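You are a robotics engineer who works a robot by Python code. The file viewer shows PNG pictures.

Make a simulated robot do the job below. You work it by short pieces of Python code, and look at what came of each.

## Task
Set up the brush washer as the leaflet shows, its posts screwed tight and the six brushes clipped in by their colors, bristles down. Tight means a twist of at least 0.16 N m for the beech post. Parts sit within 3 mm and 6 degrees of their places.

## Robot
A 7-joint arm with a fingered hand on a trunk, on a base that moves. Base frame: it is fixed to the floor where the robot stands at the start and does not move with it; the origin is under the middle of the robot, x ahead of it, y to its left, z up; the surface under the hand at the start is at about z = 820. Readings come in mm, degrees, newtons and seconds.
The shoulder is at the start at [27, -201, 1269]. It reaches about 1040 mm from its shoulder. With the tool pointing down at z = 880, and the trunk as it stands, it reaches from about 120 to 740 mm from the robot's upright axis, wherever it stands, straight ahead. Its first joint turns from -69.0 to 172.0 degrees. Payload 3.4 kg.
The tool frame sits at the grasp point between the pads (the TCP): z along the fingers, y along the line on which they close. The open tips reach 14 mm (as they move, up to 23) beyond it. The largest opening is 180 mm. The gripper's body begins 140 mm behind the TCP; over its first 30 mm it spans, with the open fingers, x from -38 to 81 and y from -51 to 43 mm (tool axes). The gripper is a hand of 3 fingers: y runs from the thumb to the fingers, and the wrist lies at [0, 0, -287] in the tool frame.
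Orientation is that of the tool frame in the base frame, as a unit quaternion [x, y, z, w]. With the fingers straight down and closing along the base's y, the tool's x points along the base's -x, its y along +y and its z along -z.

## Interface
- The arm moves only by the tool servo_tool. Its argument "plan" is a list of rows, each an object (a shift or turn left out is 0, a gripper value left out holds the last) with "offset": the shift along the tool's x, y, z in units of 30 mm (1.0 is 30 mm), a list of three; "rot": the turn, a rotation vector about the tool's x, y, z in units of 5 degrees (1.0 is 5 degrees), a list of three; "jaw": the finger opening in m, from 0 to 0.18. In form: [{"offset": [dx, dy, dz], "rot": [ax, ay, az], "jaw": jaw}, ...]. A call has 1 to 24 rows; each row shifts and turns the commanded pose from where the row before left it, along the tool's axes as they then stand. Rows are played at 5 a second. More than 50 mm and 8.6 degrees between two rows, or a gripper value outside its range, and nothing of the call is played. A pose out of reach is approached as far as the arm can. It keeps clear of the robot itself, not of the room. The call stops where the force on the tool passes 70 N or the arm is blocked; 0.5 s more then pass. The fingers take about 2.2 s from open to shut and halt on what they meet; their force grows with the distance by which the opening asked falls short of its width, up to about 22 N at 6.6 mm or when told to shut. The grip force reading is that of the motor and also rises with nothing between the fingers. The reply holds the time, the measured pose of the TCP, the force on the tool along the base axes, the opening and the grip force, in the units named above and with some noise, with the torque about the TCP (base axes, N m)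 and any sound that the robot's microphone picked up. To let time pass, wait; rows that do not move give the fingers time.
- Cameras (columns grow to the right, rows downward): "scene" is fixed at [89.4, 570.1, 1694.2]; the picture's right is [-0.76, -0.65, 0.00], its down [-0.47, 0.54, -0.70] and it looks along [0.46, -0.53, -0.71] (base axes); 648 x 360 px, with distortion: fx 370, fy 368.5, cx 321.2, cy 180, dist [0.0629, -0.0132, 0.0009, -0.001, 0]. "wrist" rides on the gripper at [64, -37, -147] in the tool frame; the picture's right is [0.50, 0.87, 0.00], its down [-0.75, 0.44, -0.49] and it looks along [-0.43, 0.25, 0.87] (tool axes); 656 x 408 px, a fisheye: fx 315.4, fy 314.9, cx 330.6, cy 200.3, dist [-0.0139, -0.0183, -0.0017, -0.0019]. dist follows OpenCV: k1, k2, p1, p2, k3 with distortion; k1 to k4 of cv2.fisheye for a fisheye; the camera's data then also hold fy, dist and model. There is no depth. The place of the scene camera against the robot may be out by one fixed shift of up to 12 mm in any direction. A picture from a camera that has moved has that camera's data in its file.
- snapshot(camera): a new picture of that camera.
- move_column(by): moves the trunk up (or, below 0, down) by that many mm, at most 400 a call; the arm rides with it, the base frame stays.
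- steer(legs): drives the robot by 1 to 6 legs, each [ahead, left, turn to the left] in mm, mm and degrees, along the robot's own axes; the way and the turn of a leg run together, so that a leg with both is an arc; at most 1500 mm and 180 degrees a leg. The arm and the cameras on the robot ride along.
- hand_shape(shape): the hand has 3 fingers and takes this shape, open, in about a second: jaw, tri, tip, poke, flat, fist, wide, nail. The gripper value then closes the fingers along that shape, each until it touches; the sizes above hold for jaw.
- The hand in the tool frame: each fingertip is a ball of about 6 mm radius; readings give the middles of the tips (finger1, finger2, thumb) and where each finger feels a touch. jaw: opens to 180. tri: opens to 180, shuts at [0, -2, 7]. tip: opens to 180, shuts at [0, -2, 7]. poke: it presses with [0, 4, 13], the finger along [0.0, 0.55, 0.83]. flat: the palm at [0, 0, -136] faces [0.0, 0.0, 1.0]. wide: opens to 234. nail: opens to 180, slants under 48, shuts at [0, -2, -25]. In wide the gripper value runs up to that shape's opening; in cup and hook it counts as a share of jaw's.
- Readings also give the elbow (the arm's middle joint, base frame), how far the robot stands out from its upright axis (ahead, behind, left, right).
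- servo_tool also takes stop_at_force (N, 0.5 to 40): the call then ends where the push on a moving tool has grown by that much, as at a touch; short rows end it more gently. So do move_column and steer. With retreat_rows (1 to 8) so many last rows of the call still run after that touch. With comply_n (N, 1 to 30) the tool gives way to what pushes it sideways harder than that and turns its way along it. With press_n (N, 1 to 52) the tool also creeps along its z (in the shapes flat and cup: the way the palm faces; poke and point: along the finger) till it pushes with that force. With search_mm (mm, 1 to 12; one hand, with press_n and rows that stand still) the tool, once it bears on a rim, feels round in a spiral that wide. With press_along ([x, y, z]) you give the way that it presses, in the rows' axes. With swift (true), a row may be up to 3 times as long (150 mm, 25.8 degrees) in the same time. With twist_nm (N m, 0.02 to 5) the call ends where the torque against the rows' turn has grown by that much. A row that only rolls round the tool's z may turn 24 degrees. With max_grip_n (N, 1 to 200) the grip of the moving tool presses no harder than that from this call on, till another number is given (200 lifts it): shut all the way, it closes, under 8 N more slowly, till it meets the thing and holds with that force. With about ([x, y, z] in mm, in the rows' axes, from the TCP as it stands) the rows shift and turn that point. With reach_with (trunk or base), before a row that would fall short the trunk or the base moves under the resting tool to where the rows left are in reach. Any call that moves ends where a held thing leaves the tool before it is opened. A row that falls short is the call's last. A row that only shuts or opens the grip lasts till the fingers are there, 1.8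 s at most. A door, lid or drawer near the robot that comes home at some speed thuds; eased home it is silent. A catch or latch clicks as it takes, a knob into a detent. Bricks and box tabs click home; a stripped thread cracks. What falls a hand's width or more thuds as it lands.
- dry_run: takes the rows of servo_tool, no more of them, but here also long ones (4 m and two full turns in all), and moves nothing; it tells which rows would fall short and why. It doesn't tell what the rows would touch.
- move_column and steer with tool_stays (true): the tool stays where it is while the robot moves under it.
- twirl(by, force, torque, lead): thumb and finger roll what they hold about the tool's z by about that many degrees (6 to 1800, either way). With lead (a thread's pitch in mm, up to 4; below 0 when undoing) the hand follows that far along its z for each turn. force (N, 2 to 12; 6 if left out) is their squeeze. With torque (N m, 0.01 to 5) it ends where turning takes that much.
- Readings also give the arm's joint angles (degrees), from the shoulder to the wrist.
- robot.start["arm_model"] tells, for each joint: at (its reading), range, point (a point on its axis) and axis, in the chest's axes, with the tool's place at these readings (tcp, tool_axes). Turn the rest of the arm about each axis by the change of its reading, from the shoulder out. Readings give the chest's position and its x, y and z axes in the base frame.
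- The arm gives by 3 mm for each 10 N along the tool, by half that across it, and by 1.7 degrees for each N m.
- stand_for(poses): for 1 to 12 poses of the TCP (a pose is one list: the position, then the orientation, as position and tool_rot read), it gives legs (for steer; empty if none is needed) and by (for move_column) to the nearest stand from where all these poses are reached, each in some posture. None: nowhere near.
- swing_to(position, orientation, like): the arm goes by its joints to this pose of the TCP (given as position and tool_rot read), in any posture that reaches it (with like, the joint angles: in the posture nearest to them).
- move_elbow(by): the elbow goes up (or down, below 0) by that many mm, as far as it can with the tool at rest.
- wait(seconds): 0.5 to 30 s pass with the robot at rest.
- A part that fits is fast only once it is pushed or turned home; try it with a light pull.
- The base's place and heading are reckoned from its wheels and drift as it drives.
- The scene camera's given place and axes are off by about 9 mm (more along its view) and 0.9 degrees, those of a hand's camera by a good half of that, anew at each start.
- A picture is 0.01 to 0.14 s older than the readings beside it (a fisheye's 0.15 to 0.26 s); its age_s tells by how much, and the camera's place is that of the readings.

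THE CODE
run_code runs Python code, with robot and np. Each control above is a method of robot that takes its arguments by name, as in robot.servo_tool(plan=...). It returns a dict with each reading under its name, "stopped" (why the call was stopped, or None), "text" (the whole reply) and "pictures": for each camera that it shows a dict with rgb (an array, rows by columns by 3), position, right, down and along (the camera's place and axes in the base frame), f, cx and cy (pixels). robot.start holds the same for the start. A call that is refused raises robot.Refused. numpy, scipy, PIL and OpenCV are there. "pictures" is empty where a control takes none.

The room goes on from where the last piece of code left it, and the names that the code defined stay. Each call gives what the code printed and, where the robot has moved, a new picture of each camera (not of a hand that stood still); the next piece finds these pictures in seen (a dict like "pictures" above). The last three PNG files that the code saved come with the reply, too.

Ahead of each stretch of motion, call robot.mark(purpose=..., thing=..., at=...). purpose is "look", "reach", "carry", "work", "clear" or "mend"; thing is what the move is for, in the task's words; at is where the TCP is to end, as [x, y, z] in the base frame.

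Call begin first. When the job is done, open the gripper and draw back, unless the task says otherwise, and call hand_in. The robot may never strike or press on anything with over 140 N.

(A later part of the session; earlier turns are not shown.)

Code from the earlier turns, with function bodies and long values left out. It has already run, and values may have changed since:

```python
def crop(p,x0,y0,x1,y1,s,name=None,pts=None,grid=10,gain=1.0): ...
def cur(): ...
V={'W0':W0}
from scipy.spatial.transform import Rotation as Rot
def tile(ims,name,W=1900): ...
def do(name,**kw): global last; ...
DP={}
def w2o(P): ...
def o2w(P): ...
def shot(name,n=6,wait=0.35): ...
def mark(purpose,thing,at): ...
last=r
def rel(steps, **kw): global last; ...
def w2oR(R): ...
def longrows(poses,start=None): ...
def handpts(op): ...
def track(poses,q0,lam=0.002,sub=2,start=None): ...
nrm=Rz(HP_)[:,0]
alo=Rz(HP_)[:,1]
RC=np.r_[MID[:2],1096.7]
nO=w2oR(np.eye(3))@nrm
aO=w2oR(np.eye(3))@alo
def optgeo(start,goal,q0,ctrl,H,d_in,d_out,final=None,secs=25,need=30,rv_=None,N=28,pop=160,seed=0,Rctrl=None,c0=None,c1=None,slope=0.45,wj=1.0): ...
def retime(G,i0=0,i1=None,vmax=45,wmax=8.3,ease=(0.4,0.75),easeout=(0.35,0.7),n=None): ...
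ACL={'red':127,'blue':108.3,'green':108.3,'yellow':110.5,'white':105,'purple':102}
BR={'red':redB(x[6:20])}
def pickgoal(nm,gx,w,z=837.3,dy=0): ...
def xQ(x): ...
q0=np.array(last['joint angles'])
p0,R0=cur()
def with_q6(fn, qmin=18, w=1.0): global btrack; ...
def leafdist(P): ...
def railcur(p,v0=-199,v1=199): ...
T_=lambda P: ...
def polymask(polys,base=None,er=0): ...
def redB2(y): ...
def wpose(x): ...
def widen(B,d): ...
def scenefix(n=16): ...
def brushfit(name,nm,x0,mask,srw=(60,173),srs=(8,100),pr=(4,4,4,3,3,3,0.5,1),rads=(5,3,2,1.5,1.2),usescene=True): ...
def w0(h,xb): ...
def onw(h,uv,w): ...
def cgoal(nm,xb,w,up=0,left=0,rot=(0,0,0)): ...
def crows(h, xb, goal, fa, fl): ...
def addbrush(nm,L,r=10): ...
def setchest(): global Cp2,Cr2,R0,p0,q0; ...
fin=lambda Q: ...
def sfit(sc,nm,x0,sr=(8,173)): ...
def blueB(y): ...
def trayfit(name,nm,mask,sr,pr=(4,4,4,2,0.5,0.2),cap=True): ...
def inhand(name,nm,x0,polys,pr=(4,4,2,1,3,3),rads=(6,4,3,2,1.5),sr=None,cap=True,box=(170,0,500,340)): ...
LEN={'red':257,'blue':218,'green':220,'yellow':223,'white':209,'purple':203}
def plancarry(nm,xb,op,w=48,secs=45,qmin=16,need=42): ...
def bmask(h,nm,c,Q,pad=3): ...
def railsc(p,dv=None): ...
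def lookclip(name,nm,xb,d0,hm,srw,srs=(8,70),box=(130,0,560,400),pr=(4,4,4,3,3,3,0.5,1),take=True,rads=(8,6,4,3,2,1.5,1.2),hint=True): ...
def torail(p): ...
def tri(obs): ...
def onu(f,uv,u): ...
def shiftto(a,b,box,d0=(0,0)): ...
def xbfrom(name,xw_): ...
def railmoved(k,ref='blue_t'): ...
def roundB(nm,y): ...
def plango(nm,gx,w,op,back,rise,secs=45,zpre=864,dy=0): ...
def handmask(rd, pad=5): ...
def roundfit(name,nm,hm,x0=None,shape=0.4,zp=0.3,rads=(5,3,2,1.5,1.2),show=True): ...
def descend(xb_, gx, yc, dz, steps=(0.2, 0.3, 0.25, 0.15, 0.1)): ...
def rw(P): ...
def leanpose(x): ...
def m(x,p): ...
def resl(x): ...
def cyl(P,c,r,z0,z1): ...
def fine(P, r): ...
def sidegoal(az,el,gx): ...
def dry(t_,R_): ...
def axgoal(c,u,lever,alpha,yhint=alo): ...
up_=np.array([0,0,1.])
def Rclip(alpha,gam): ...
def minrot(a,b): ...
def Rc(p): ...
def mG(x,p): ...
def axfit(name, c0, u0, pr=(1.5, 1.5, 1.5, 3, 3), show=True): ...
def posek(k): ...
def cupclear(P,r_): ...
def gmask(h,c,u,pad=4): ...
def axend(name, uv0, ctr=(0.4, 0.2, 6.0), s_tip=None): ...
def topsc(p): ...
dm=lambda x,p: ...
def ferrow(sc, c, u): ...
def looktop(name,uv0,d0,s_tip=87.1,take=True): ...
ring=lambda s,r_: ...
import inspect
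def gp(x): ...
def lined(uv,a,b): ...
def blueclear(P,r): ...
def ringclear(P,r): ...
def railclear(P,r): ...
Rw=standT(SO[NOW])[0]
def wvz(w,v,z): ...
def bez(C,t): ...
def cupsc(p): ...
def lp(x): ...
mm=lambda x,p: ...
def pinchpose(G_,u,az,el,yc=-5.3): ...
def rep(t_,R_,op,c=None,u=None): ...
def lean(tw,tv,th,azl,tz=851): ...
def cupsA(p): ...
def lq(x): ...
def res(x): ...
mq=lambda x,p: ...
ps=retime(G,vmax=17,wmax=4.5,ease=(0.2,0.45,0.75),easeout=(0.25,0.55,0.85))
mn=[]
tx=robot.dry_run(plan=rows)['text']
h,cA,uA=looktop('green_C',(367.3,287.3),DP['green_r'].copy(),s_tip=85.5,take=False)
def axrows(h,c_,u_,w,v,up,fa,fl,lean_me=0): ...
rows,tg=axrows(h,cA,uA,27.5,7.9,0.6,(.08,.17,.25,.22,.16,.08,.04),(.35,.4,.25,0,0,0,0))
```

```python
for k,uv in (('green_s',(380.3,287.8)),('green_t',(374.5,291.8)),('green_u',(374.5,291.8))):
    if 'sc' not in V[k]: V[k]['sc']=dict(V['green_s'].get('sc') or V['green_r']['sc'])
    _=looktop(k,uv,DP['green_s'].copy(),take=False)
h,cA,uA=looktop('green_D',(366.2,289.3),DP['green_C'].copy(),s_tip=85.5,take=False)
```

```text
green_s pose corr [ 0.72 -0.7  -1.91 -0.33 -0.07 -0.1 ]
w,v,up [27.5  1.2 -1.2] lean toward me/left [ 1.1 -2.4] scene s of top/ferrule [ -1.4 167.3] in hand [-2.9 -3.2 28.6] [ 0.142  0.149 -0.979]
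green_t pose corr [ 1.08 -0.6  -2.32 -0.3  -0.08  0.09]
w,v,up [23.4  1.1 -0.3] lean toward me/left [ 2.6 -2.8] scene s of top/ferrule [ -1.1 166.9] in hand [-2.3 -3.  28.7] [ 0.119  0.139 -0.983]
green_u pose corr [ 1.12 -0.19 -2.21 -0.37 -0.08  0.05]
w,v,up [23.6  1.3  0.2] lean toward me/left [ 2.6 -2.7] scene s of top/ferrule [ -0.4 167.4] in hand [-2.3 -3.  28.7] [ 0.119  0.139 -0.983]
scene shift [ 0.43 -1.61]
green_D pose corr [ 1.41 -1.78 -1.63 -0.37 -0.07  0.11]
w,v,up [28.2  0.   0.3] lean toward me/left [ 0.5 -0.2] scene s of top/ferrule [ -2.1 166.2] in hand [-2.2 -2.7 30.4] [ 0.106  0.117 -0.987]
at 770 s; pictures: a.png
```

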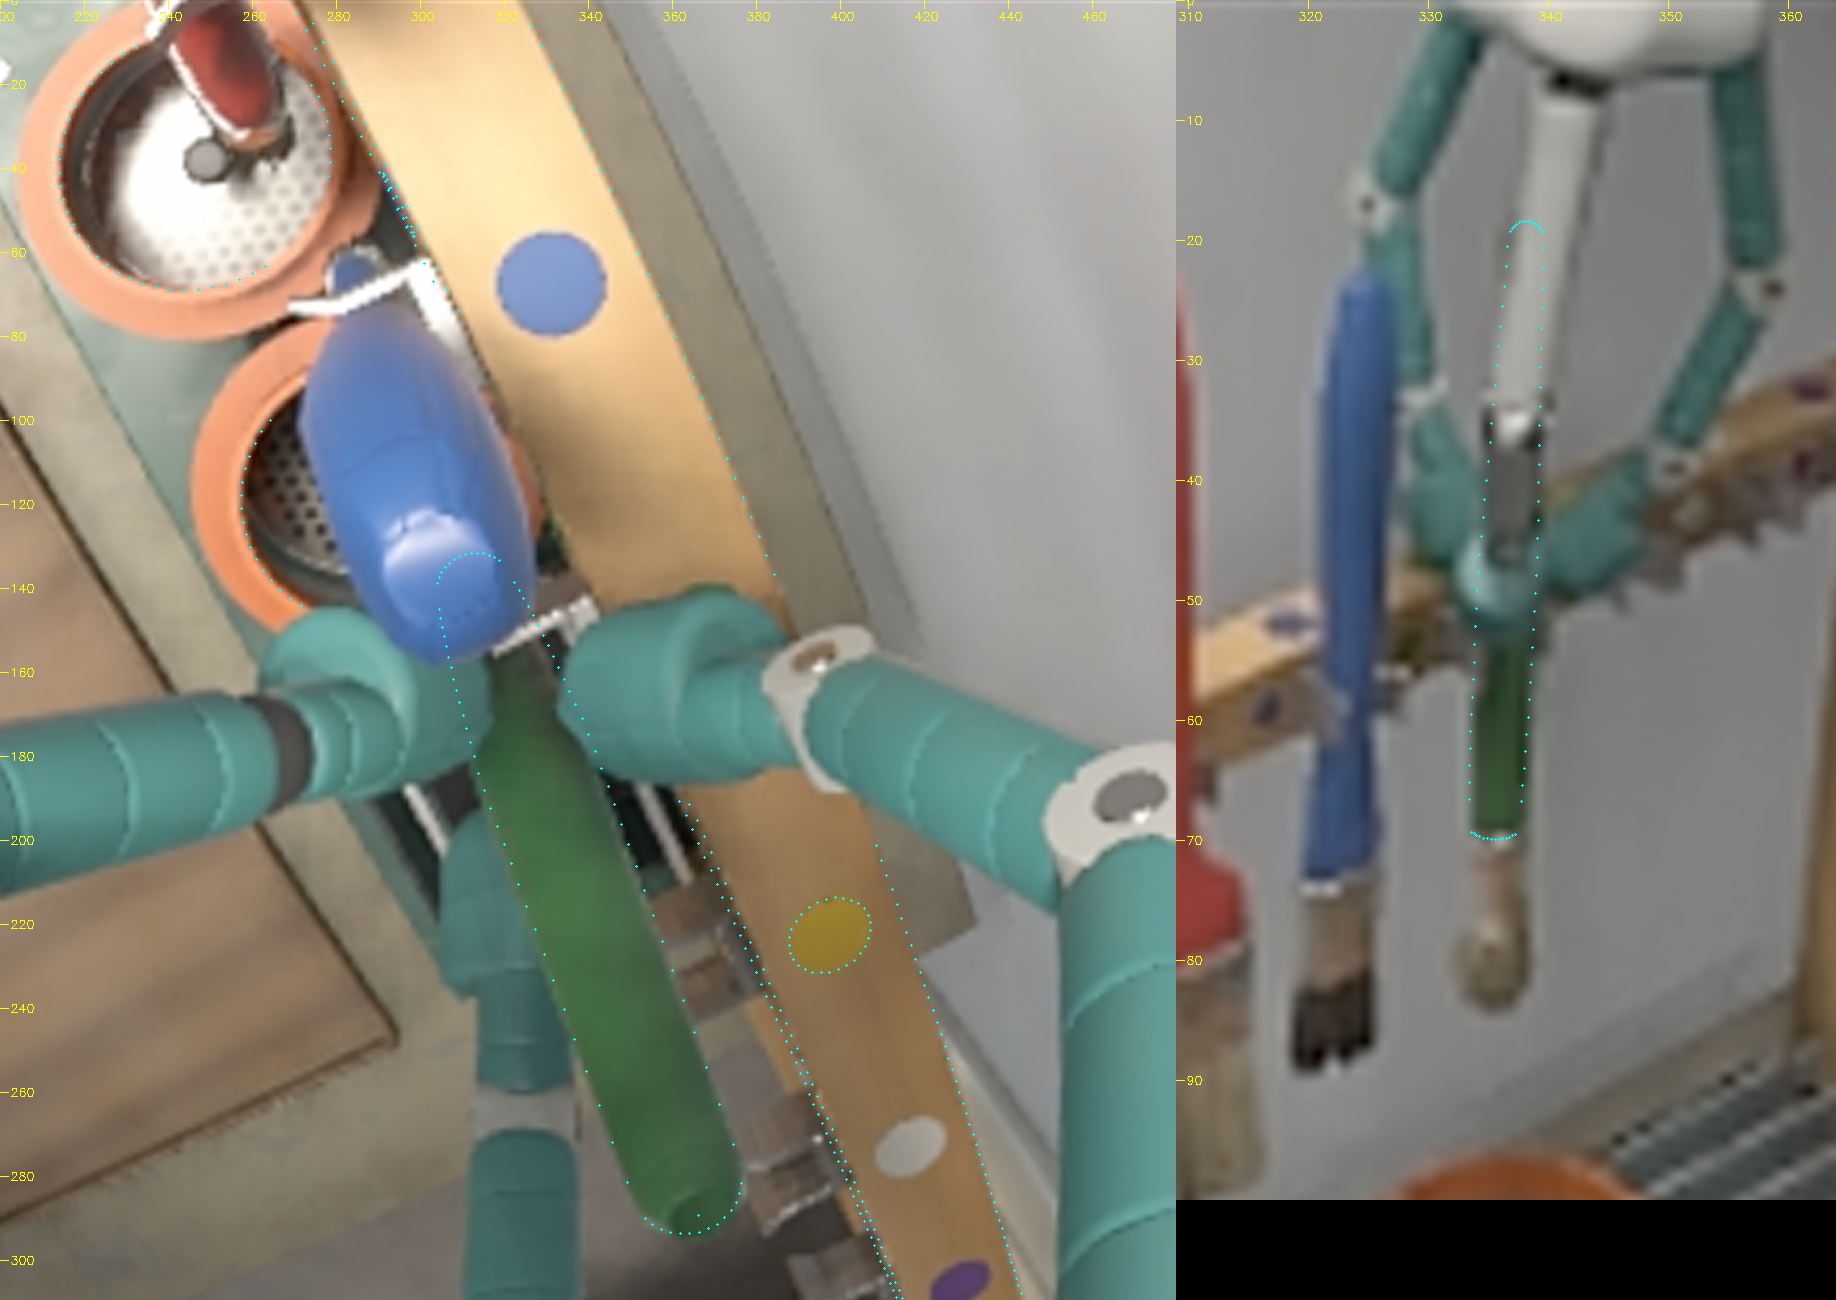

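```python
mark('work','green brush',cur()[0]+nO*5)
st=[tuple(nO*d+aO*a) for d,a in zip((0.8,1.0,0.9,0.7,0.5,0.5,0.4,0.4,0.3),(-0.15,-0.15,0,0,0,0,0,0,0))]
rel(st,stop_at_force=1.5); do('wait',seconds=1.0); shot('green_E',10,wait=0.2)
tile([crop(V[k],260,110,420,310,3.9,grid=10,gain=1.5) for k in ('green_D','green_E')],'a.png')
```

```text
t 772.7 stopped: stopped in row 9: the force on the tool changed by as much as was asked; the commanded pose now lies on the row's line, as far along as the tool got | pos [776.6, -325.9, 1128.1] z [ 0.155 -0.041 -0.987] y [ 0.488 -0.866  0.113] F [-0.8, 0.0, -1.6] T [0.02, 0.01, -0.04] open 15.8 gf 6.7
   q [88.3, 37.3, -40.5, 39.1, -132.0, 106.2, -133.7] tips [[8.7, 4.8, 7.0], [-10.1, 5.6, 6.0], [0.2, -12.1, 6.1]]
    {'touch': [[5.7, 2.6, 5.2], [-5.4, 2.7, 7.0], [0.6, -8.3, 7.2]], "joints allow a turn about the tool's z of": [310.0, -40.0], 'heard': 'snap', 'stopped in row 9': "the force on the tool changed by as much as was asked; the commanded pose now lies on the row's line, as far along as the tool got"}
t 773.7 stopped: None | pos [776.6, -325.9, 1128.1] z [ 0.155 -0.041 -0.987] y [ 0.488 -0.866  0.113] F [-0.2, 0.8, -1.6] T [-0.02, 0.02, 0.03] open 15.8 gf 6.6
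   q [88.3, 37.3, -40.5, 39.2, -132.0, 106.3, -133.6] tips [[8.7, 4.8, 7.0], [-10.1, 5.6, 6.0], [0.2, -12.1, 6.1]]
    {'mean force': [0.22, -0.45, -1.89], 'touch': [[5.7, 3.0, 5.7], [-5.8, 3.3, 6.6], [0.9, -8.3, 7.1]]}
at 774 s; pictures: scene, wrist, a.png
```

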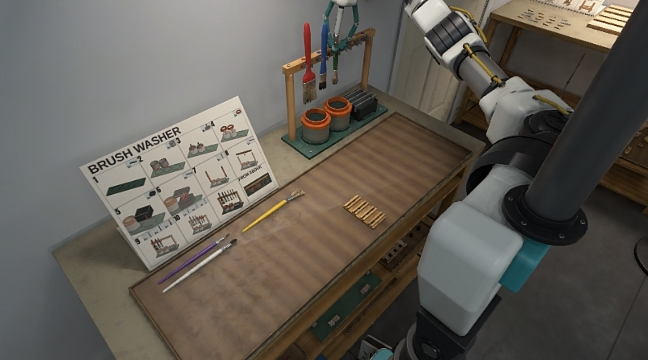

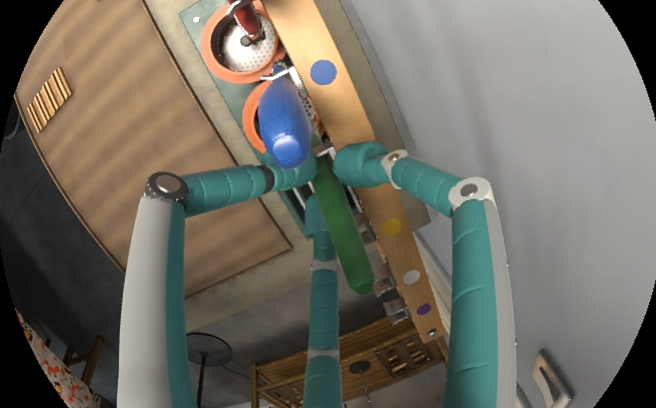

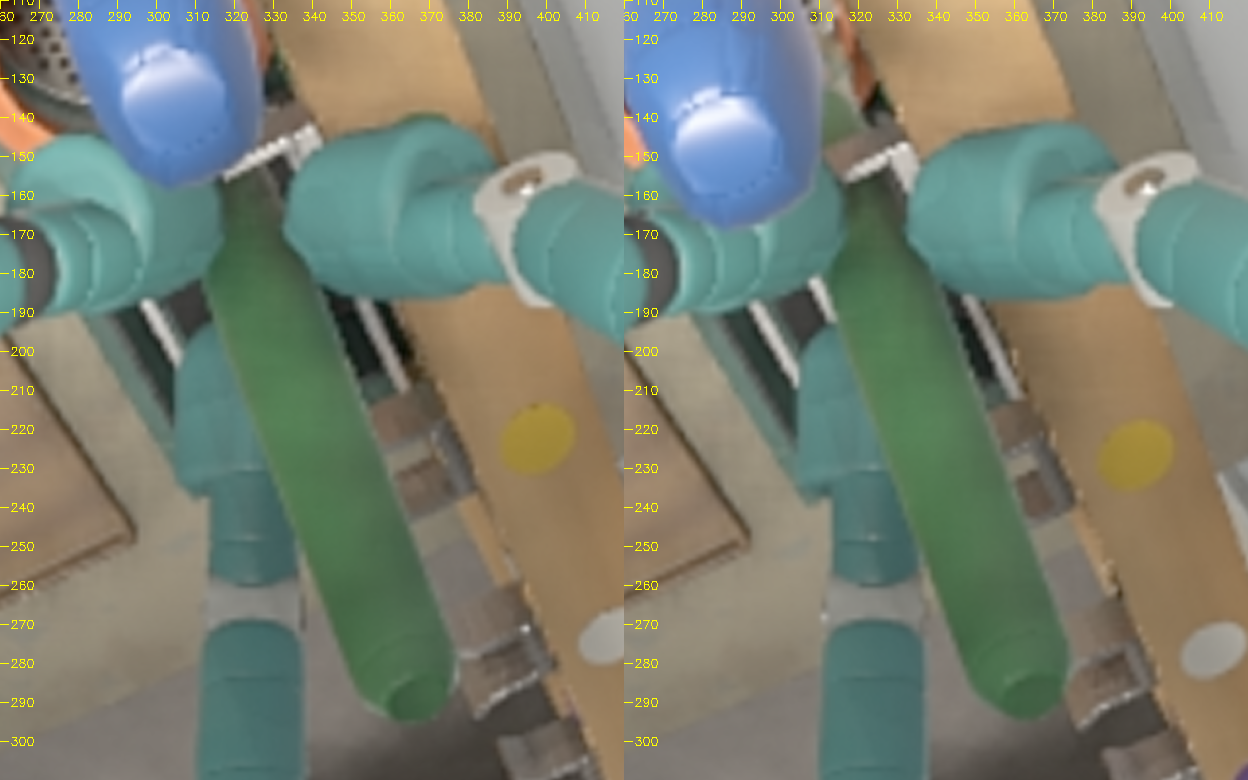

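```python
h,cA,uA=looktop('green_E',(365.0,288.6),DP['green_D'].copy(),s_tip=85.5,take=False)
print(V['green_D']['rd']['position'],V['green_E']['rd']['position'])
```

```text
scene shift [ 0.36 -1.56]
green_E pose corr [ 0.1  -1.67 -0.86 -0.3  -0.26  0.03]
w,v,up [23.1  0.2 -0.1] lean toward me/left [0.7 0.1] scene s of top/ferrule [  1.6 167.9] in hand [-2.3 -2.5 30.4] [ 0.108  0.11  -0.988]
[770.8, -326.4, 1129.3] [776.6, -325.9, 1128.1]
at 774 s; pictures: a.png
```

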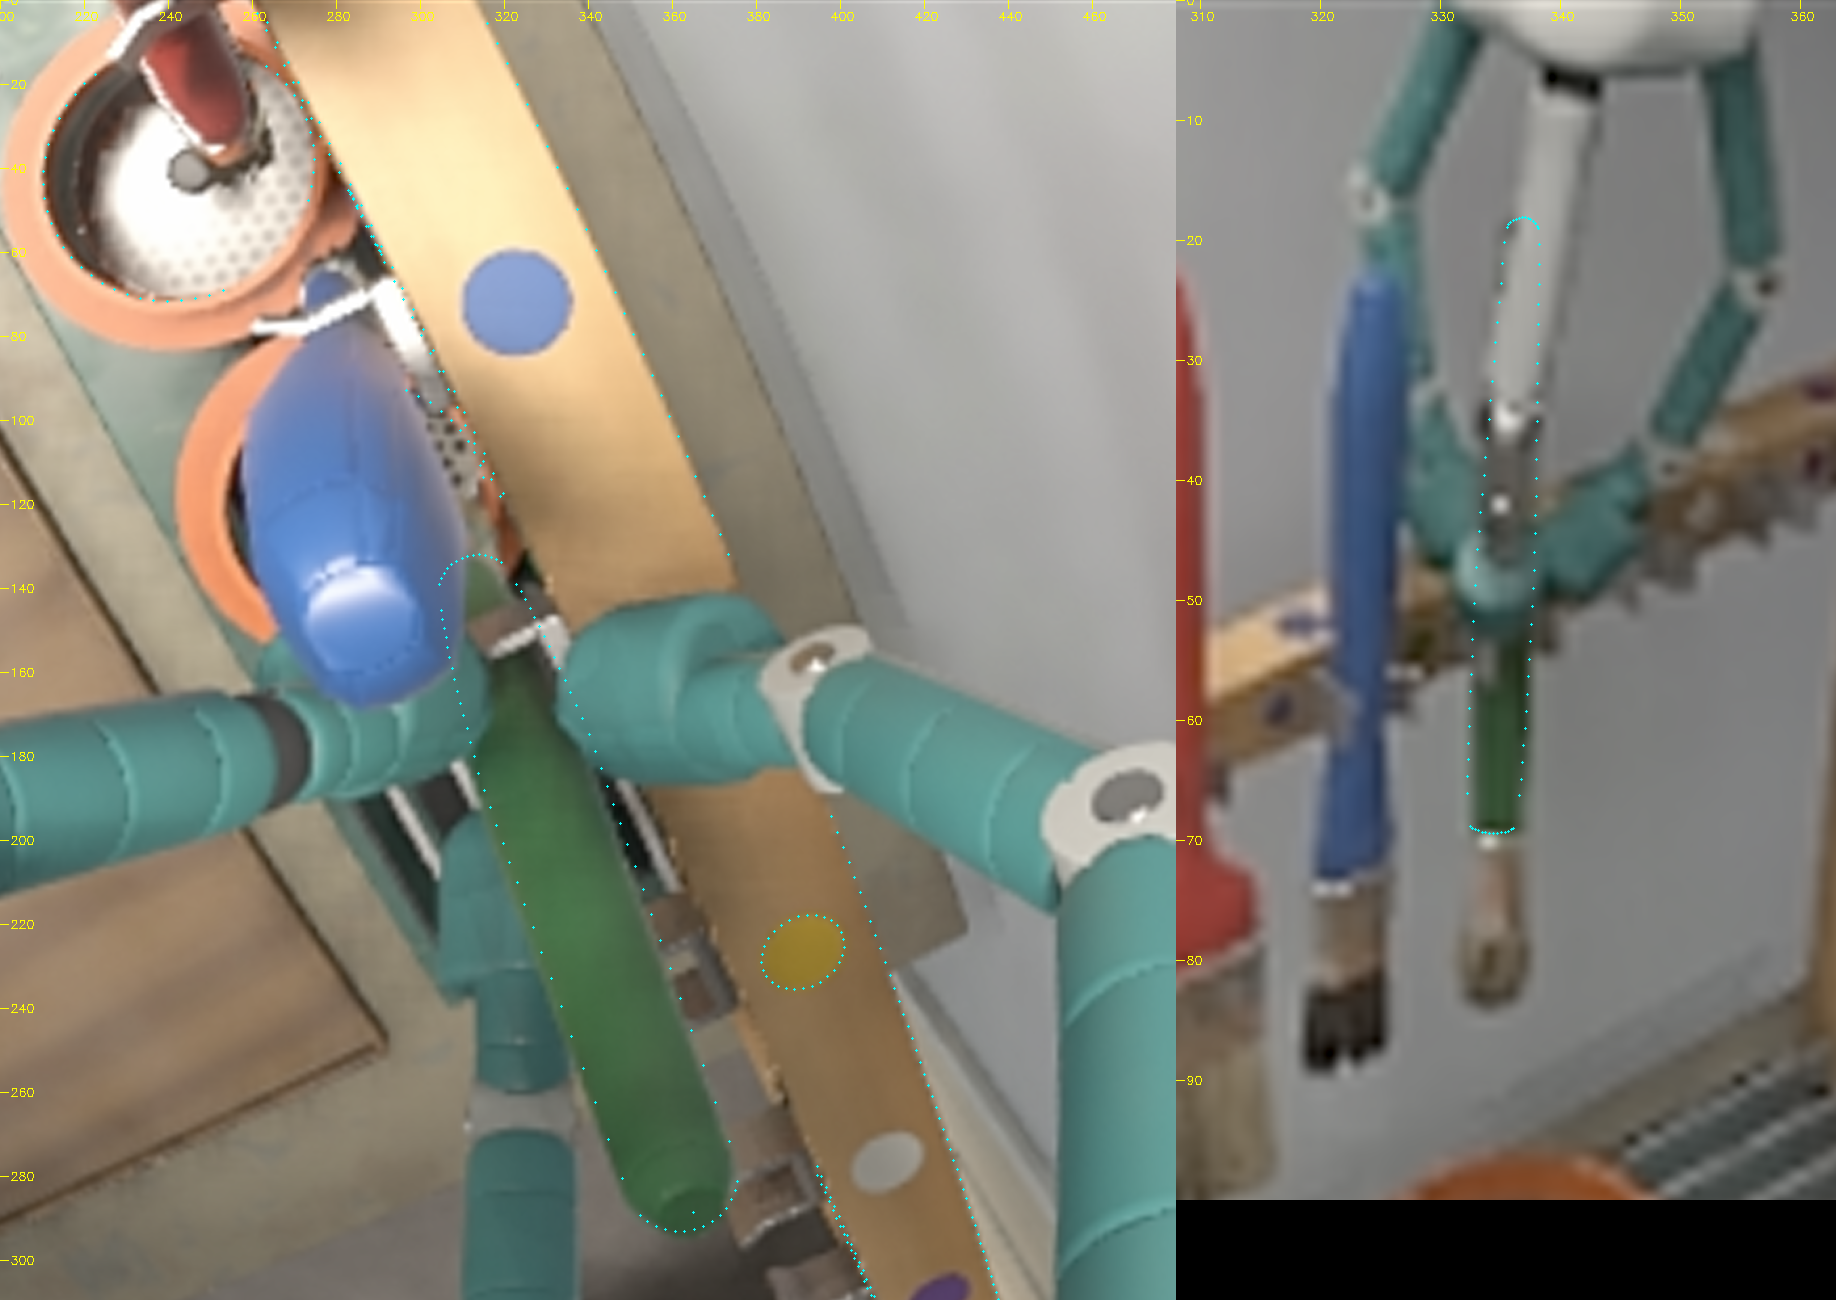

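```python
do('wait',seconds=2.5)
if 'heard' not in last:
    mark('work','green brush',cur()[0]-nO*1.2)
    rel([tuple(-nO*0.4+[0,0,-0.2]),tuple(-nO*0.4+[0,0,-0.2]),tuple(-nO*0.4),(0,0,0),(0,0,0),(0,0,0),(0,0,0),(0,0,0)])
    shot('green_F',8,wait=0.2)
    tile([crop(V[k],260,110,420,310,3.9,grid=10,gain=1.5) for k in ('green_E','green_F')],'a.png')
```

```text
t 776.2 stopped: None | pos [776.6, -325.9, 1128.1] z [ 0.155 -0.041 -0.987] y [ 0.488 -0.866  0.113] F [0.2, -1.4, -1.3] T [-0.03, -0.01, 0.0] open 15.1 gf 6.4
   q [88.3, 37.3, -40.5, 39.2, -132.0, 106.3, -133.6] tips [[8.7, 4.8, 7.0], [-10.1, 5.6, 6.0], [0.7, -11.8, 7.1]]
    {'mean force': [-0.14, -0.69, -2.08], 'touch': [[5.6, 3.3, 6.1], [-6.2, 3.0, 6.7], [1.1, -8.4, 6.8]]}
t 777.9 stopped: None | pos [776.0, -326.3, 1127.5] z [ 0.155 -0.041 -0.987] y [ 0.488 -0.866  0.113] F [-0.2, -0.8, -1.4] T [0.05, 0.02, 0.0] open 13.9 gf 6.5
   q [88.1, 37.5, -40.5, 39.6, -131.9, 106.4, -133.4] tips [[10.1, 5.1, 5.8], [-10.1, 6.6, 5.7], [0.7, -11.8, 7.1]]
    {'mean force': [0.24, -0.71, -1.1], 'touch': [[5.5, 3.4, 6.2], [-5.8, 4.3, 7.2], [0.7, -8.5, 7.6]], "joints allow a turn about the tool's z of": [310.0, -40.0]}
at 778 s; pictures: scene, wrist, a.png
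```

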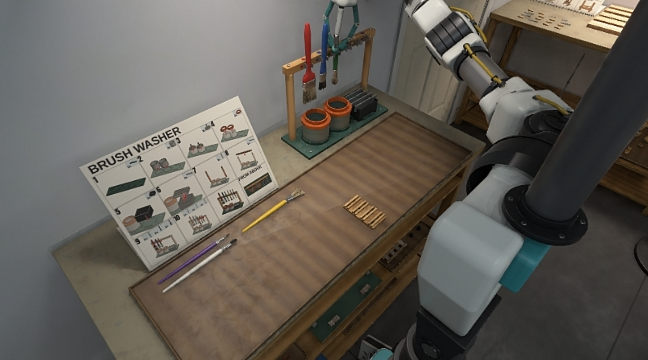

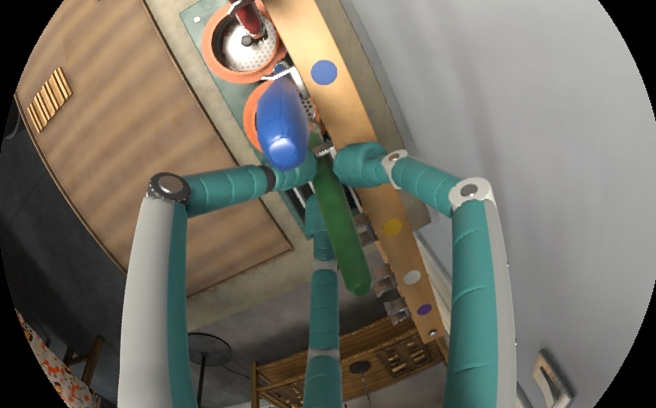

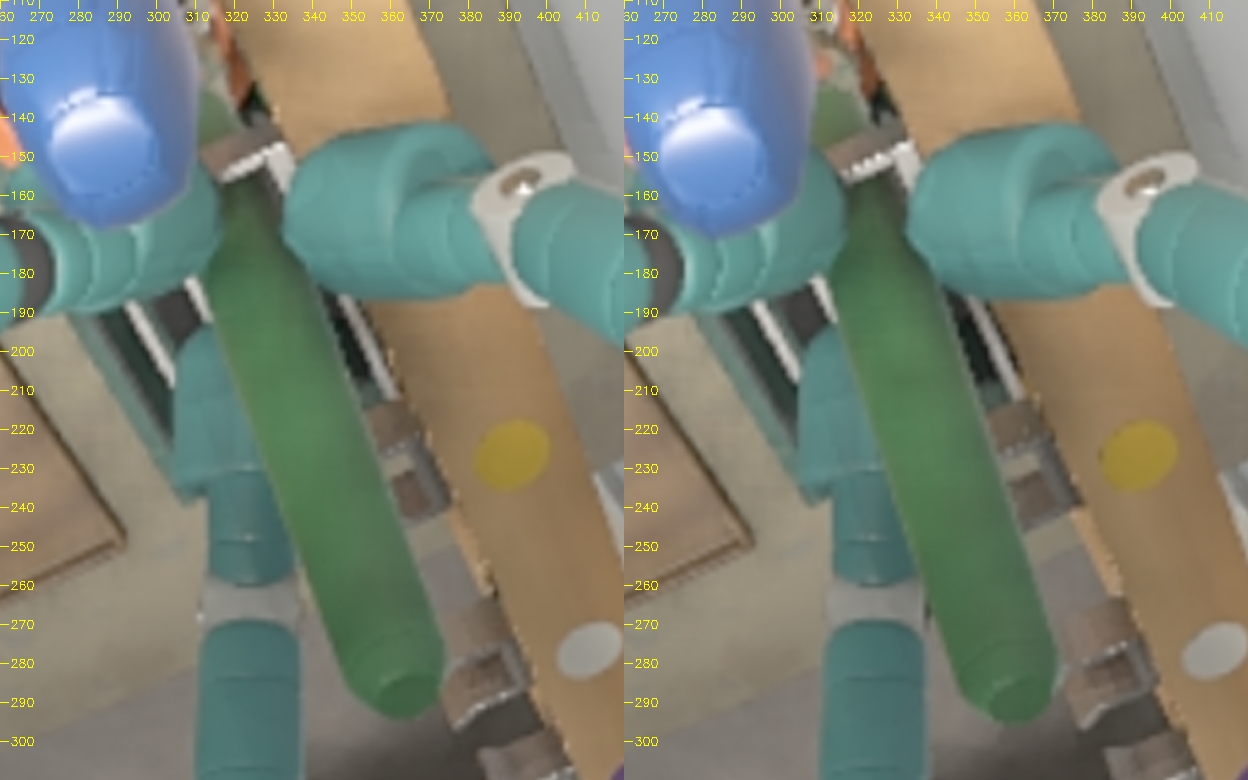

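```python
mark('clear','green brush',cur()[0]+nO*0.6)
rel([tuple(nO*0.35+[0,0,-0.15]),tuple(nO*0.35+[0,0,-0.15]),(0,0,0),(0,0,0),(0,0,0),(0,0,0)],max_grip_n=1.2)
shot('green_G',8,wait=0.3)
tile([crop(V[k],260,110,420,310,3.9,grid=10,gain=1.5) for k in ('green_E','green_F','green_G')],'a.png')
```

```text
t 779.2 stopped: None | pos [775.9, -326.1, 1128.0] z [ 0.155 -0.041 -0.987] y [ 0.488 -0.866  0.113] F [0.2, 0.0, 0.6] T [0.02, -0.01, 0.01] open 17.1 gf 1.2
   q [88.2, 37.5, -40.5, 39.6, -131.9, 106.4, -133.4] tips [[10.6, 5.7, 7.1], [-10.9, 6.7, 7.0], [0.8, -12.6, 6.0]]
    {'mean force': [0.25, -0.61, -0.15], 'touch': [[6.2, 2.9, 6.4], [-6.3, 3.9, 6.9], [0.8, -8.4, 6.8]], "joints allow a turn about the tool's z of": [310.0, -40.0]}
at 779 s; pictures: scene, wrist, a.png
```

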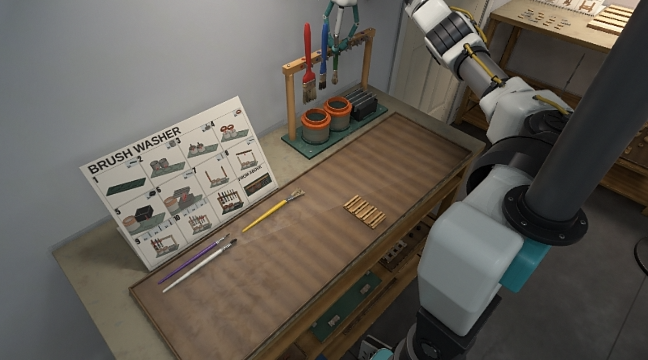

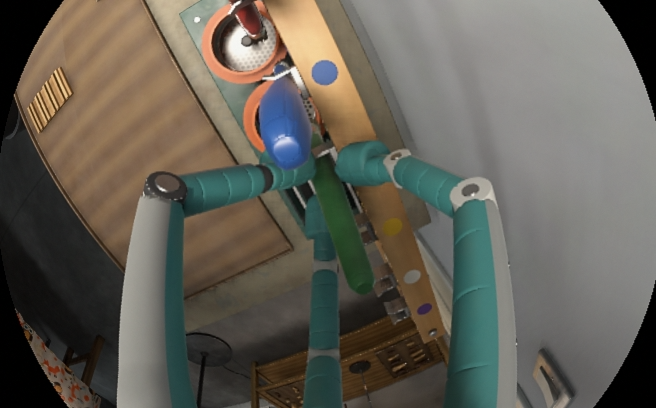

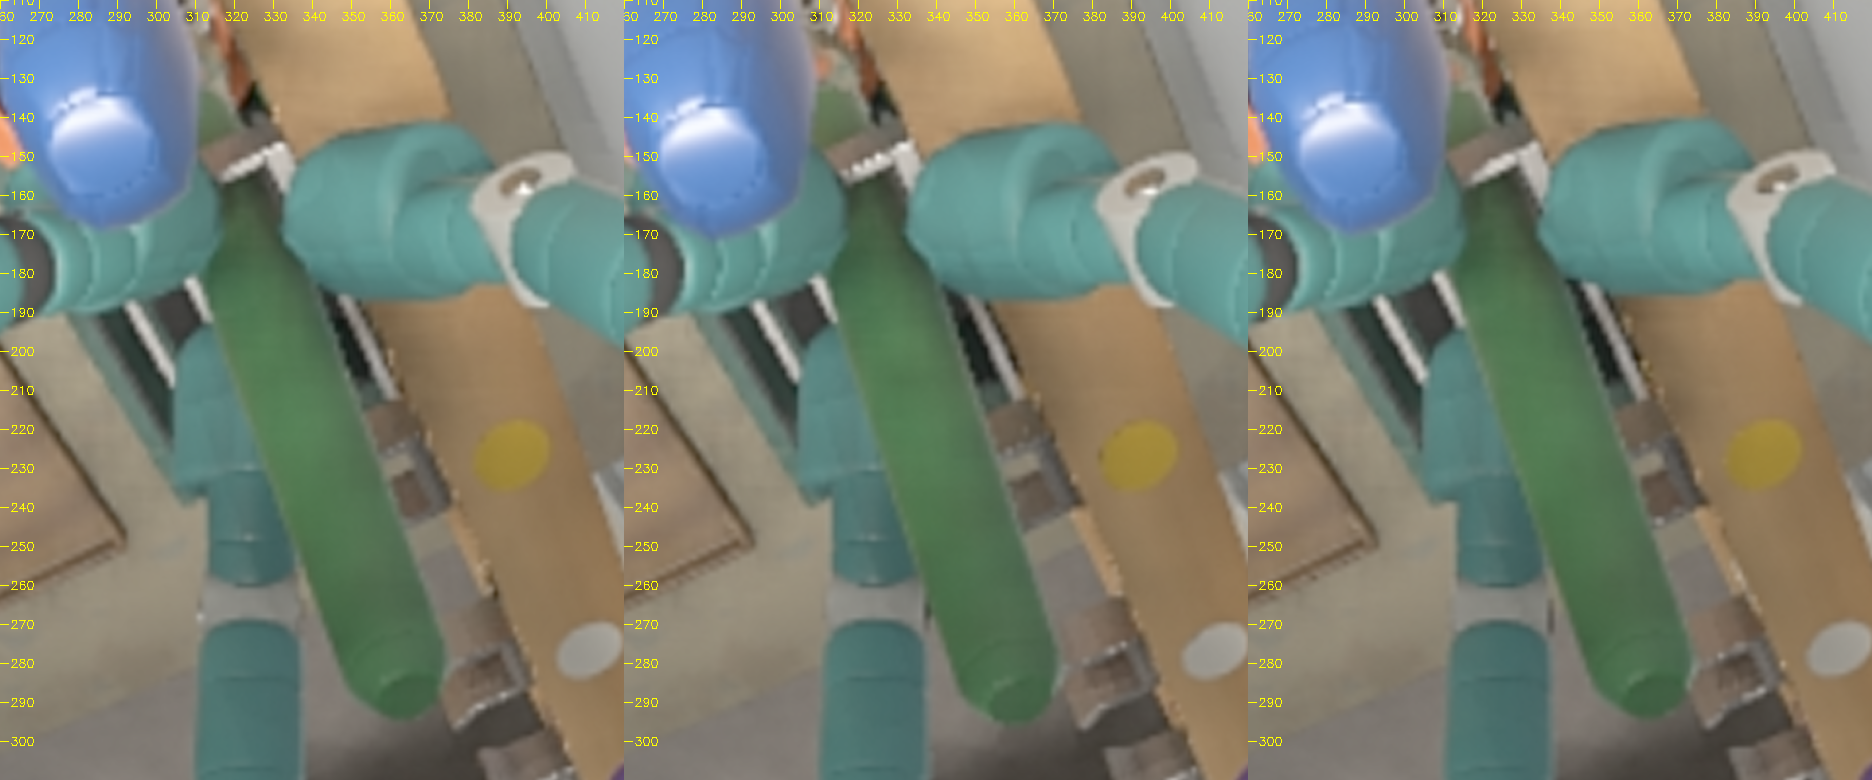

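```python
do('servo_tool',plan=[{'jaw':j/1000} for j in (16,20,24,29)]+[{}])
shot('green_H',10,wait=0.4)
tile([crop(V[k],260,110,420,310,3.9,grid=10,gain=1.5) for k in ('green_G','green_H')],'a.png')
```

```text
t 780.8 stopped: None | pos [775.8, -326.0, 1128.0] z [ 0.155 -0.041 -0.987] y [ 0.488 -0.866  0.113] F [-0.5, 0.2, 0.7] T [-0.02, 0.0, -0.03] open 28.0 gf 0.1
   q [88.2, 37.5, -40.5, 39.5, -131.9, 106.4, -133.5] tips [[17.2, 10.0, 6.9], [-17.4, 10.6, 6.3], [0.9, -21.2, 7.1]]
    {'mean force': [-0.23, -0.05, 0.01], "joints allow a turn about the tool's z of": [310.0, -40.0]}
at 781 s; pictures: scene, wrist, a.png
```

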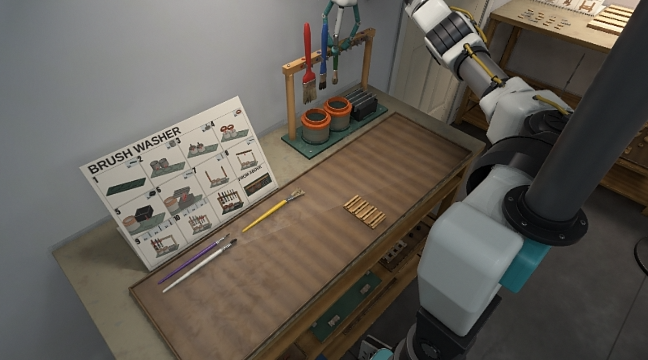

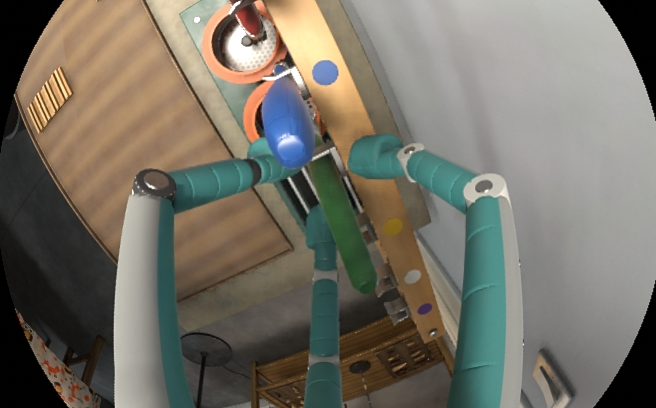

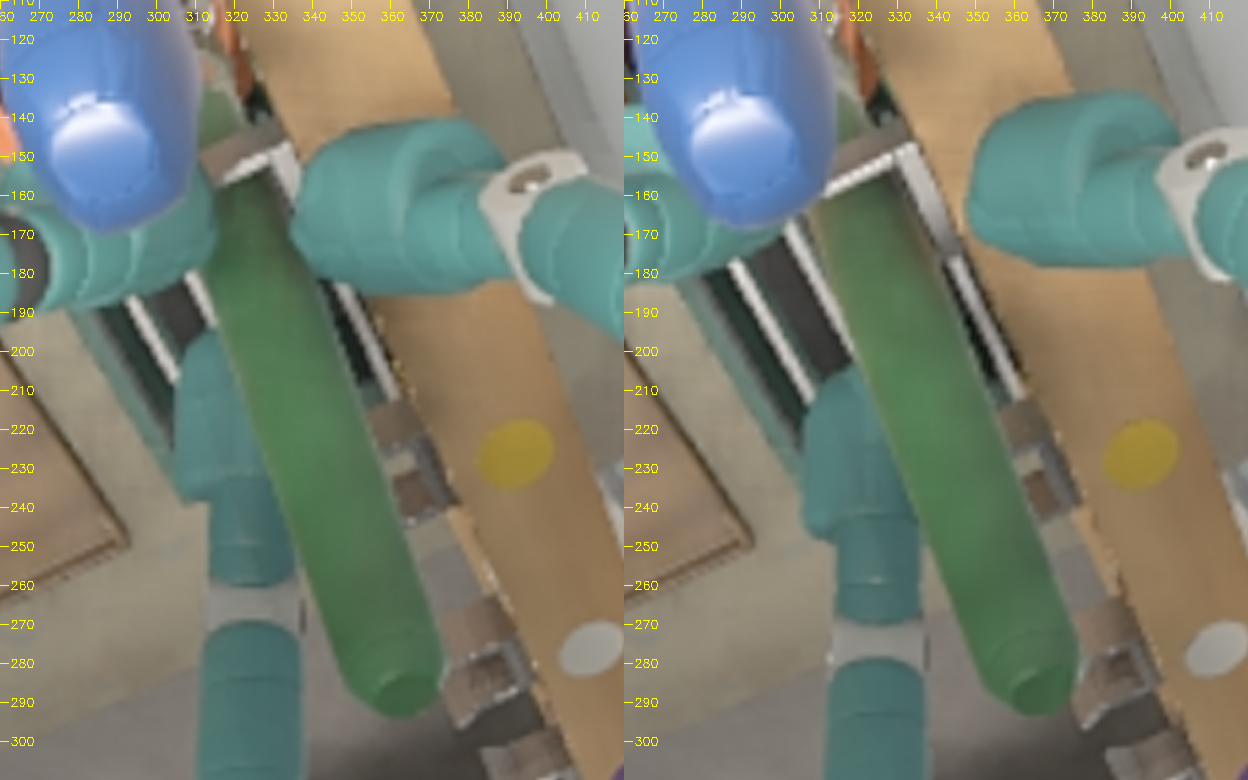

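```python
h,cA,uA=looktop('green_H',(366.5,288.3),DP['green_E'].copy(),s_tip=85.5,take=False); t0_,R0_=h['T']; cH,uH_=t0_+R0_@cA,R0_@uA
HUNGR={'green':(cH.copy(),uH_.copy())}
def roundclear(P,r,nm):
    c_,u_=HUNGR[nm]; a=ACL[nm]; s_=a-(P-c_)@u_; rad=np.linalg.norm(np.cross(P-c_,u_),axis=1); rr=np.where(s_<BR[nm]['s'][-1]+25,np.interp(s_,BR[nm]['s'],BR[nm]['b']),{'yellow':22}.get(nm,11))
    e=np.stack([rad-rr,np.maximum(-s_,s_-LEN[nm])],1); return np.linalg.norm(np.maximum(e,0),axis=1)+np.minimum(e.max(1),0)-r
def allclear(t_,R_,op):
    H=handpts(op); P=t_+H[:,:3]@R_.T; return {'blue':blueclear(P,H[:,3]).min().round(1),'rail':railclear(P,H[:,3]).min().round(1),**{n_:roundclear(P,H[:,3],n_).min().round(1) for n_ in HUNGR}}
d=R0_@np.array([-0.866,0.5,0]); d[2]=0; d/=np.linalg.norm(d); print('d',-d@nrm,d@alo)
ex=[]
for s_,z_,b_,op in ((1.0,3,0,34),(3.5,7,0,44),(11,10,0,50),(24,11,0,50),(42,11,1,50),(58,10,9,50),(68,8,28,40),(70,4,56,30)):
    tk=t0_+d*s_+[0,0,z_]-nrm*b_; ex.append((tk,R0_,op)); print(rw(tk),op,allclear(tk,R0_,op))
```

```text
scene shift [ 0.46 -1.68]
green_H pose corr [ 1.23 -0.99 -1.03 -0.41 -0.08  0.03]
w,v,up [24.1  0.9  0.2] lean toward me/left [0.3 0.1] scene s of top/ferrule [ -1.7 167.4] in hand [-2.3 -2.6 30.4] [ 0.111  0.115 -0.987]
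d 0.41378729156696226 -0.9103735921794293
[  26.     8.5 1130.4] 34 {'blue': np.float64(10.5), 'rail': np.float64(8.1), 'green': np.float64(8.7)}
[  27.     6.3 1134.4] 44 {'blue': np.float64(12.1), 'rail': np.float64(12.9), 'green': np.float64(12.8)}
[  30.1   -0.6 1137.4] 50 {'blue': np.float64(18.6), 'rail': np.float64(16.0), 'green': np.float64(13.7)}
[  35.5  -12.4 1138.4] 50 {'blue': np.float64(30.5), 'rail': np.float64(17.3), 'green': np.float64(14.1)}
[  44.   -28.8 1138.4] 50 {'blue': np.float64(47.8), 'rail': np.float64(17.3), 'green': np.float64(20.6)}
[  58.6  -43.4 1137.4] 50 {'blue': np.float64(68.5), 'rail': np.float64(17.4), 'green': np.float64(30.5)}
[  81.7  -52.5 1135.4] 40 {'blue': np.float64(83.3), 'rail': np.float64(21.6), 'green': np.float64(39.4)}
[ 110.5  -54.3 1131.4] 30 {'blue': np.float64(92.9), 'rail': np.float64(42.2), 'green': np.float64(50.4)}
at 781 s; pictures: a.png
```

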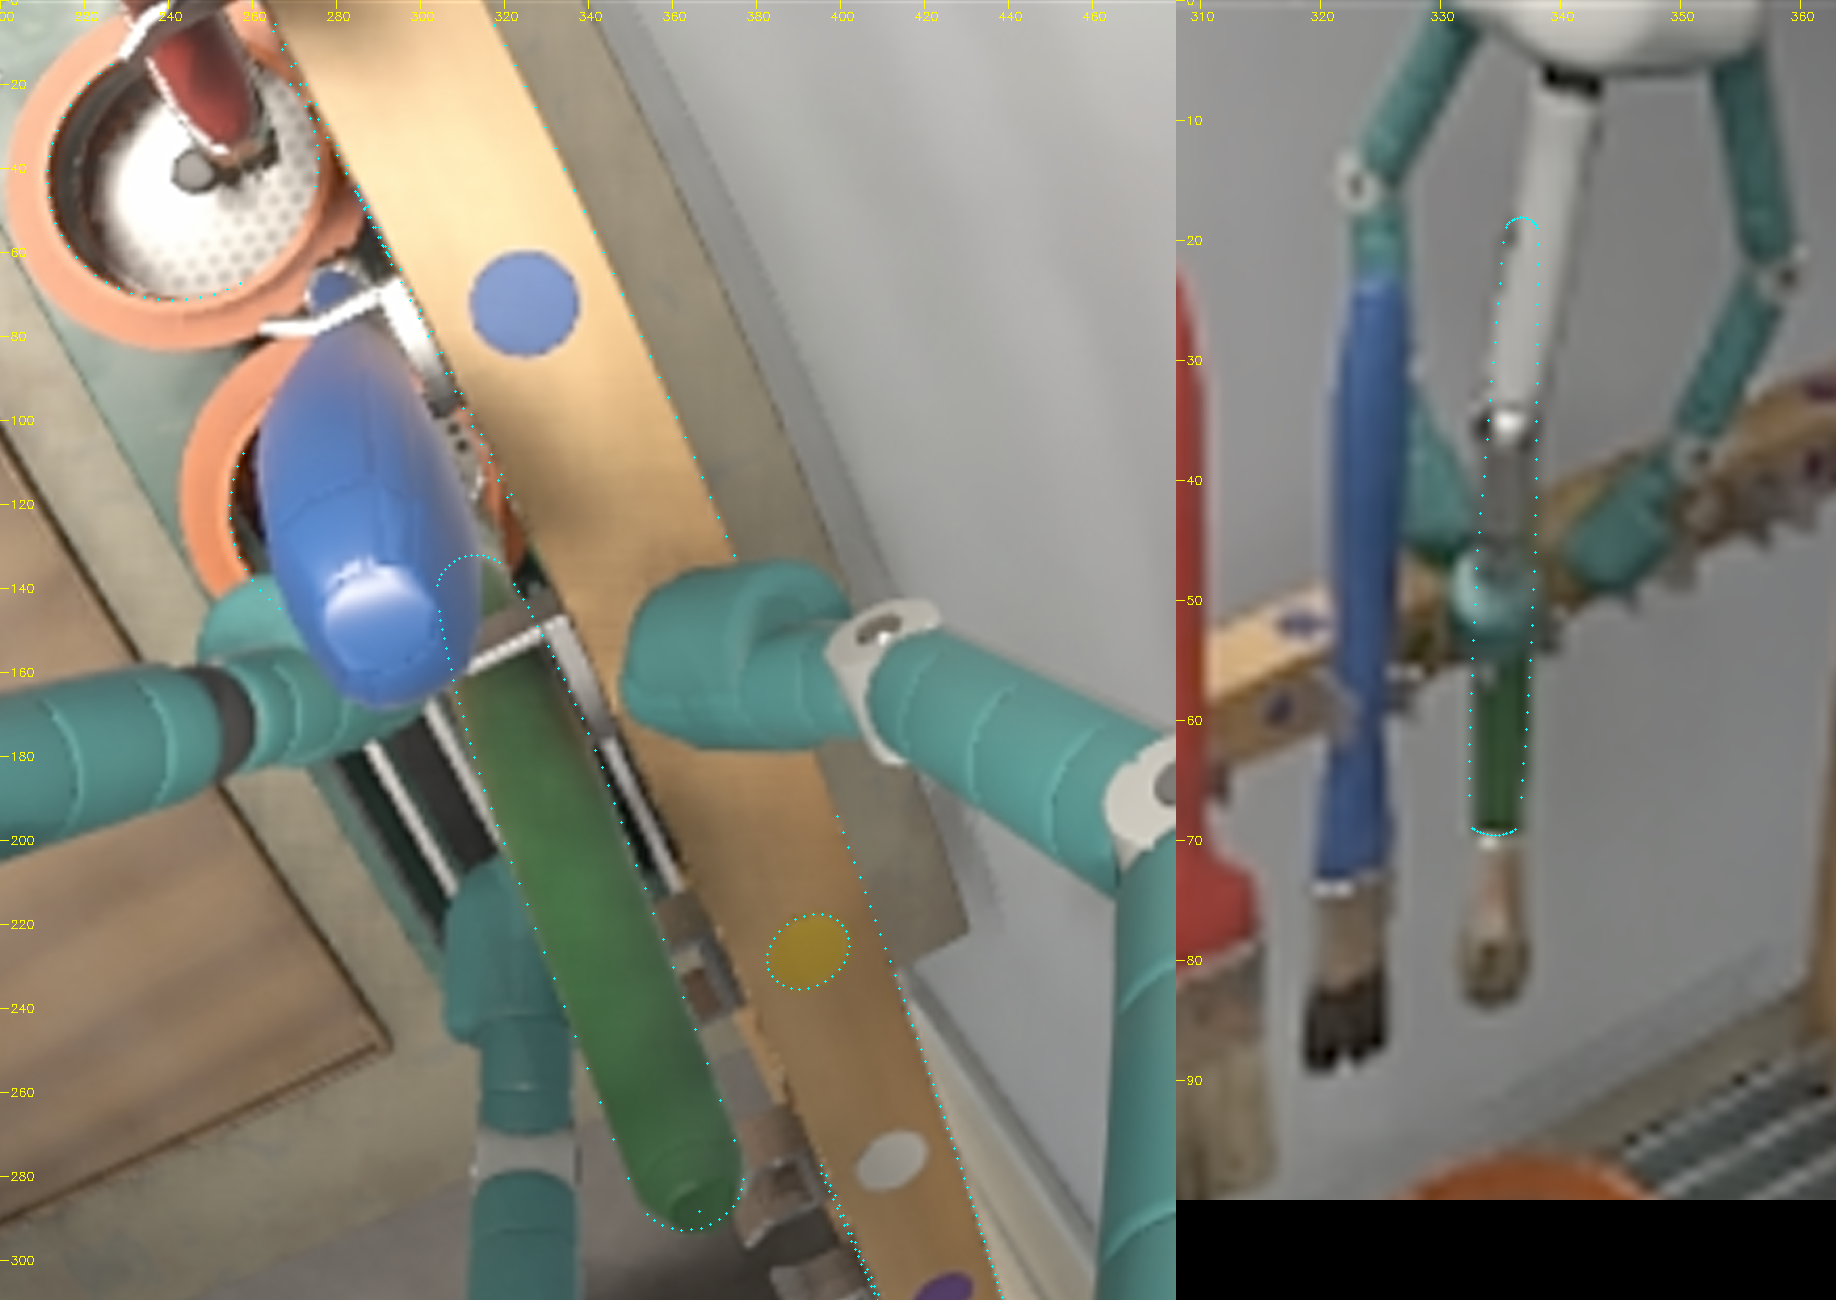

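```python
ex=[]
for s_,z_,b_,op in ((1.0,3,0,36),(3.5,7,0,48),(11,10,0,52),(22,11,0,52),(35,11,3,52),(43,10,17,52),(45,7,42,44)):
    tk=t0_+d*s_+[0,0,z_]-nrm*b_; ex.append((tk,R0_,op)); print(rw(tk),op,allclear(tk,R0_,op))
addbrush('green',220,10); setchest()
ps0=[(p0+R0@R0_.T@(t-t0_),R0) for t,_,_ in ex]
GXY=34; t,Q=pickgoal('yellow',GXY,10.5,z=864); Pg=w2o(t); Rg=w2oR(Q); pa=ps0[-1][0]; print(Pg.round(1),Rg.round(2))
Q0_,e=track(ps0,q0); H=handpts(36)[::2]
ctrl=[pa+(Pg-pa)*s_+np.array([-70,0,25])*np.sin(np.pi*s_) for s_ in (.15,.38,.62,.85)]
G=with_q6(lambda:optgeo((pa,R0),(Pg,Rg),Q0_[-1],ctrl,H,-nO*80,np.array([0,0,65.]),secs=40,need=48,slope=0.55),qmin=14)
ps1=retime(G,wmax=7.5,vmax=42,ease=(0.72,0.9),easeout=(0.25,0.55,0.85)); ps=ps0+ps1; Q_,e=track(ps,q0); print(len(ps),e)
for (p,R),q in list(zip(ps,Q_[1:]))[6:]: print(p.round(0),R[:,2].round(2),q.round(0),min(allclear(o2w(p),Rw@R,36).values()))
print(robot.dry_run(plan=longrows(ps[:24],(p0,R0)))['text'][:60])
```

```text
[  26.     8.5 1130.4] 36 {'blue': np.float64(10.4), 'rail': np.float64(8.2), 'green': np.float64(9.7)}
[  27.     6.3 1134.4] 48 {'blue': np.float64(12.0), 'rail': np.float64(13.0), 'green': np.float64(14.7)}
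[  30.1   -0.6 1137.4] 52 {'blue': np.float64(18.5), 'rail': np.float64(16.1), 'green': np.float64(14.6)}
[  34.7  -10.6 1138.4] 52 {'blue': np.float64(28.6), 'rail': np.float64(17.5), 'green': np.float64(14.6)}
[  43.1  -22.4 1138.4] 52 {'blue': np.float64(42.7), 'rail': np.float64(17.5), 'green': np.float64(16.2)}
[  60.4  -29.7 1137.4] 52 {'blue': np.float64(60.4), 'rail': np.float64(17.8), 'green': np.float64(16.8)}
[  86.2  -31.5 1134.4] 44 {'blue': np.float64(65.5), 'rail': np.float64(22.7), 'green': np.float64(18.9)}
[636.9 152.4 864. ] [[ 0.07  1.    0.  ]
 [ 1.   -0.07  0.  ]
 [ 0.    0.   -1.  ]]
gens 63 cost 507
len 606 turn 73; clear [ 23.  30.  36.  44.  48.  50.  60.  62.  68.  72.  84. 101. 107.  92.
  80.  72.  65.  60.  55.  51.  48.  48.  48.  48.  48.  40.  26.  10.] arm 134.0 
  end [[59.0, 14.0, -56.0, 78.0, -127.0, 104.0, -131.0], [63.0, 16.0, -63.0, 77.0, -122.0, 100.0, -129.0]] maxstep 7.0 margin 3.0 min|q6| 91.0 err 0.0 elbow [ 419. -124. 1084.]
25 0.0013985273455509686
[ 712. -361. 1135.] [ 0.16 -0.04 -0.99] [  83.   48.  -38.   53. -127.  111. -132.] 19.2
[ 692. -357. 1129.] [ 0.21 -0.04 -0.98] [  77.   53.  -36.   63. -122.  110. -130.] 28.1
[ 686. -347. 1117.] [ 0.29 -0.03 -0.96] [  70.   57.  -33.   72. -118.  105. -130.] 34.0
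[ 684. -326. 1099.] [ 0.36 -0.   -0.93] [  64.   60.  -31.   79. -114.   99. -131.] 41.9
[ 683. -293. 1079.] [ 0.39  0.04 -0.92] [  59.   61.  -30.   84. -111.   95. -132.] 46.3
[ 681. -257. 1062.] [ 0.39  0.08 -0.92] [  57.   59.  -31.   87. -110.   93. -132.] 53.6
[ 679. -221. 1046.] [ 0.36  0.11 -0.93] [  56.   57.  -32.   89. -110.   94. -131.] 60.6
[ 676. -184. 1031.] [ 0.32  0.13 -0.94] [  56.   54.  -34.   90. -110.   95. -130.] 67.8
[ 673. -147. 1016.] [ 0.27  0.14 -0.95] [  57.   51.  -36.   91. -110.   97. -129.] 89.6
[ 669. -110. 1001.] [ 0.23  0.16 -0.96] [  57.   47.  -38.   91. -111.   98. -128.] 103.8
[664. -74. 986.] [ 0.19  0.16 -0.97] [  58.   44.  -40.   91. -112.   99. -127.] 130.5
[660. -39. 967.] [ 0.17  0.17 -0.97] [  57.   41.  -42.   92. -113.   99. -127.] 149.3
[656.  -6. 946.] [ 0.17  0.19 -0.97] [  56.   39.  -44.   93. -114.   97. -128.] 161.6
[652.  31. 931.] [ 0.12  0.17 -0.98] [  57.   34.  -47.   91. -116.   98. -128.] 178.0
[648.  68. 918.] [ 0.07  0.13 -0.99] [  58.   28.  -50.   88. -118.  101. -127.] 204.1
[643. 105. 904.] [ 0.03  0.08 -1.  ] [  60.   23.  -54.   84. -120.  102. -128.] 237.8
[639. 134. 888.] [ 0.01  0.03 -1.  ] [  61.   18.  -57.   80. -122.  103. -128.] 270.0
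[637. 149. 873.] [ 0.    0.01 -1.  ] [  61.   15.  -59.   78. -124.  103. -129.] 289.9
[637. 152. 864.] [ 0.  0. -1.] [  61.   15.  -60.   78. -124.  102. -130.] 295.3
every row is in reach
fingertips at the last pose, as now be
at 781 s; pictures: scene, wrist
```

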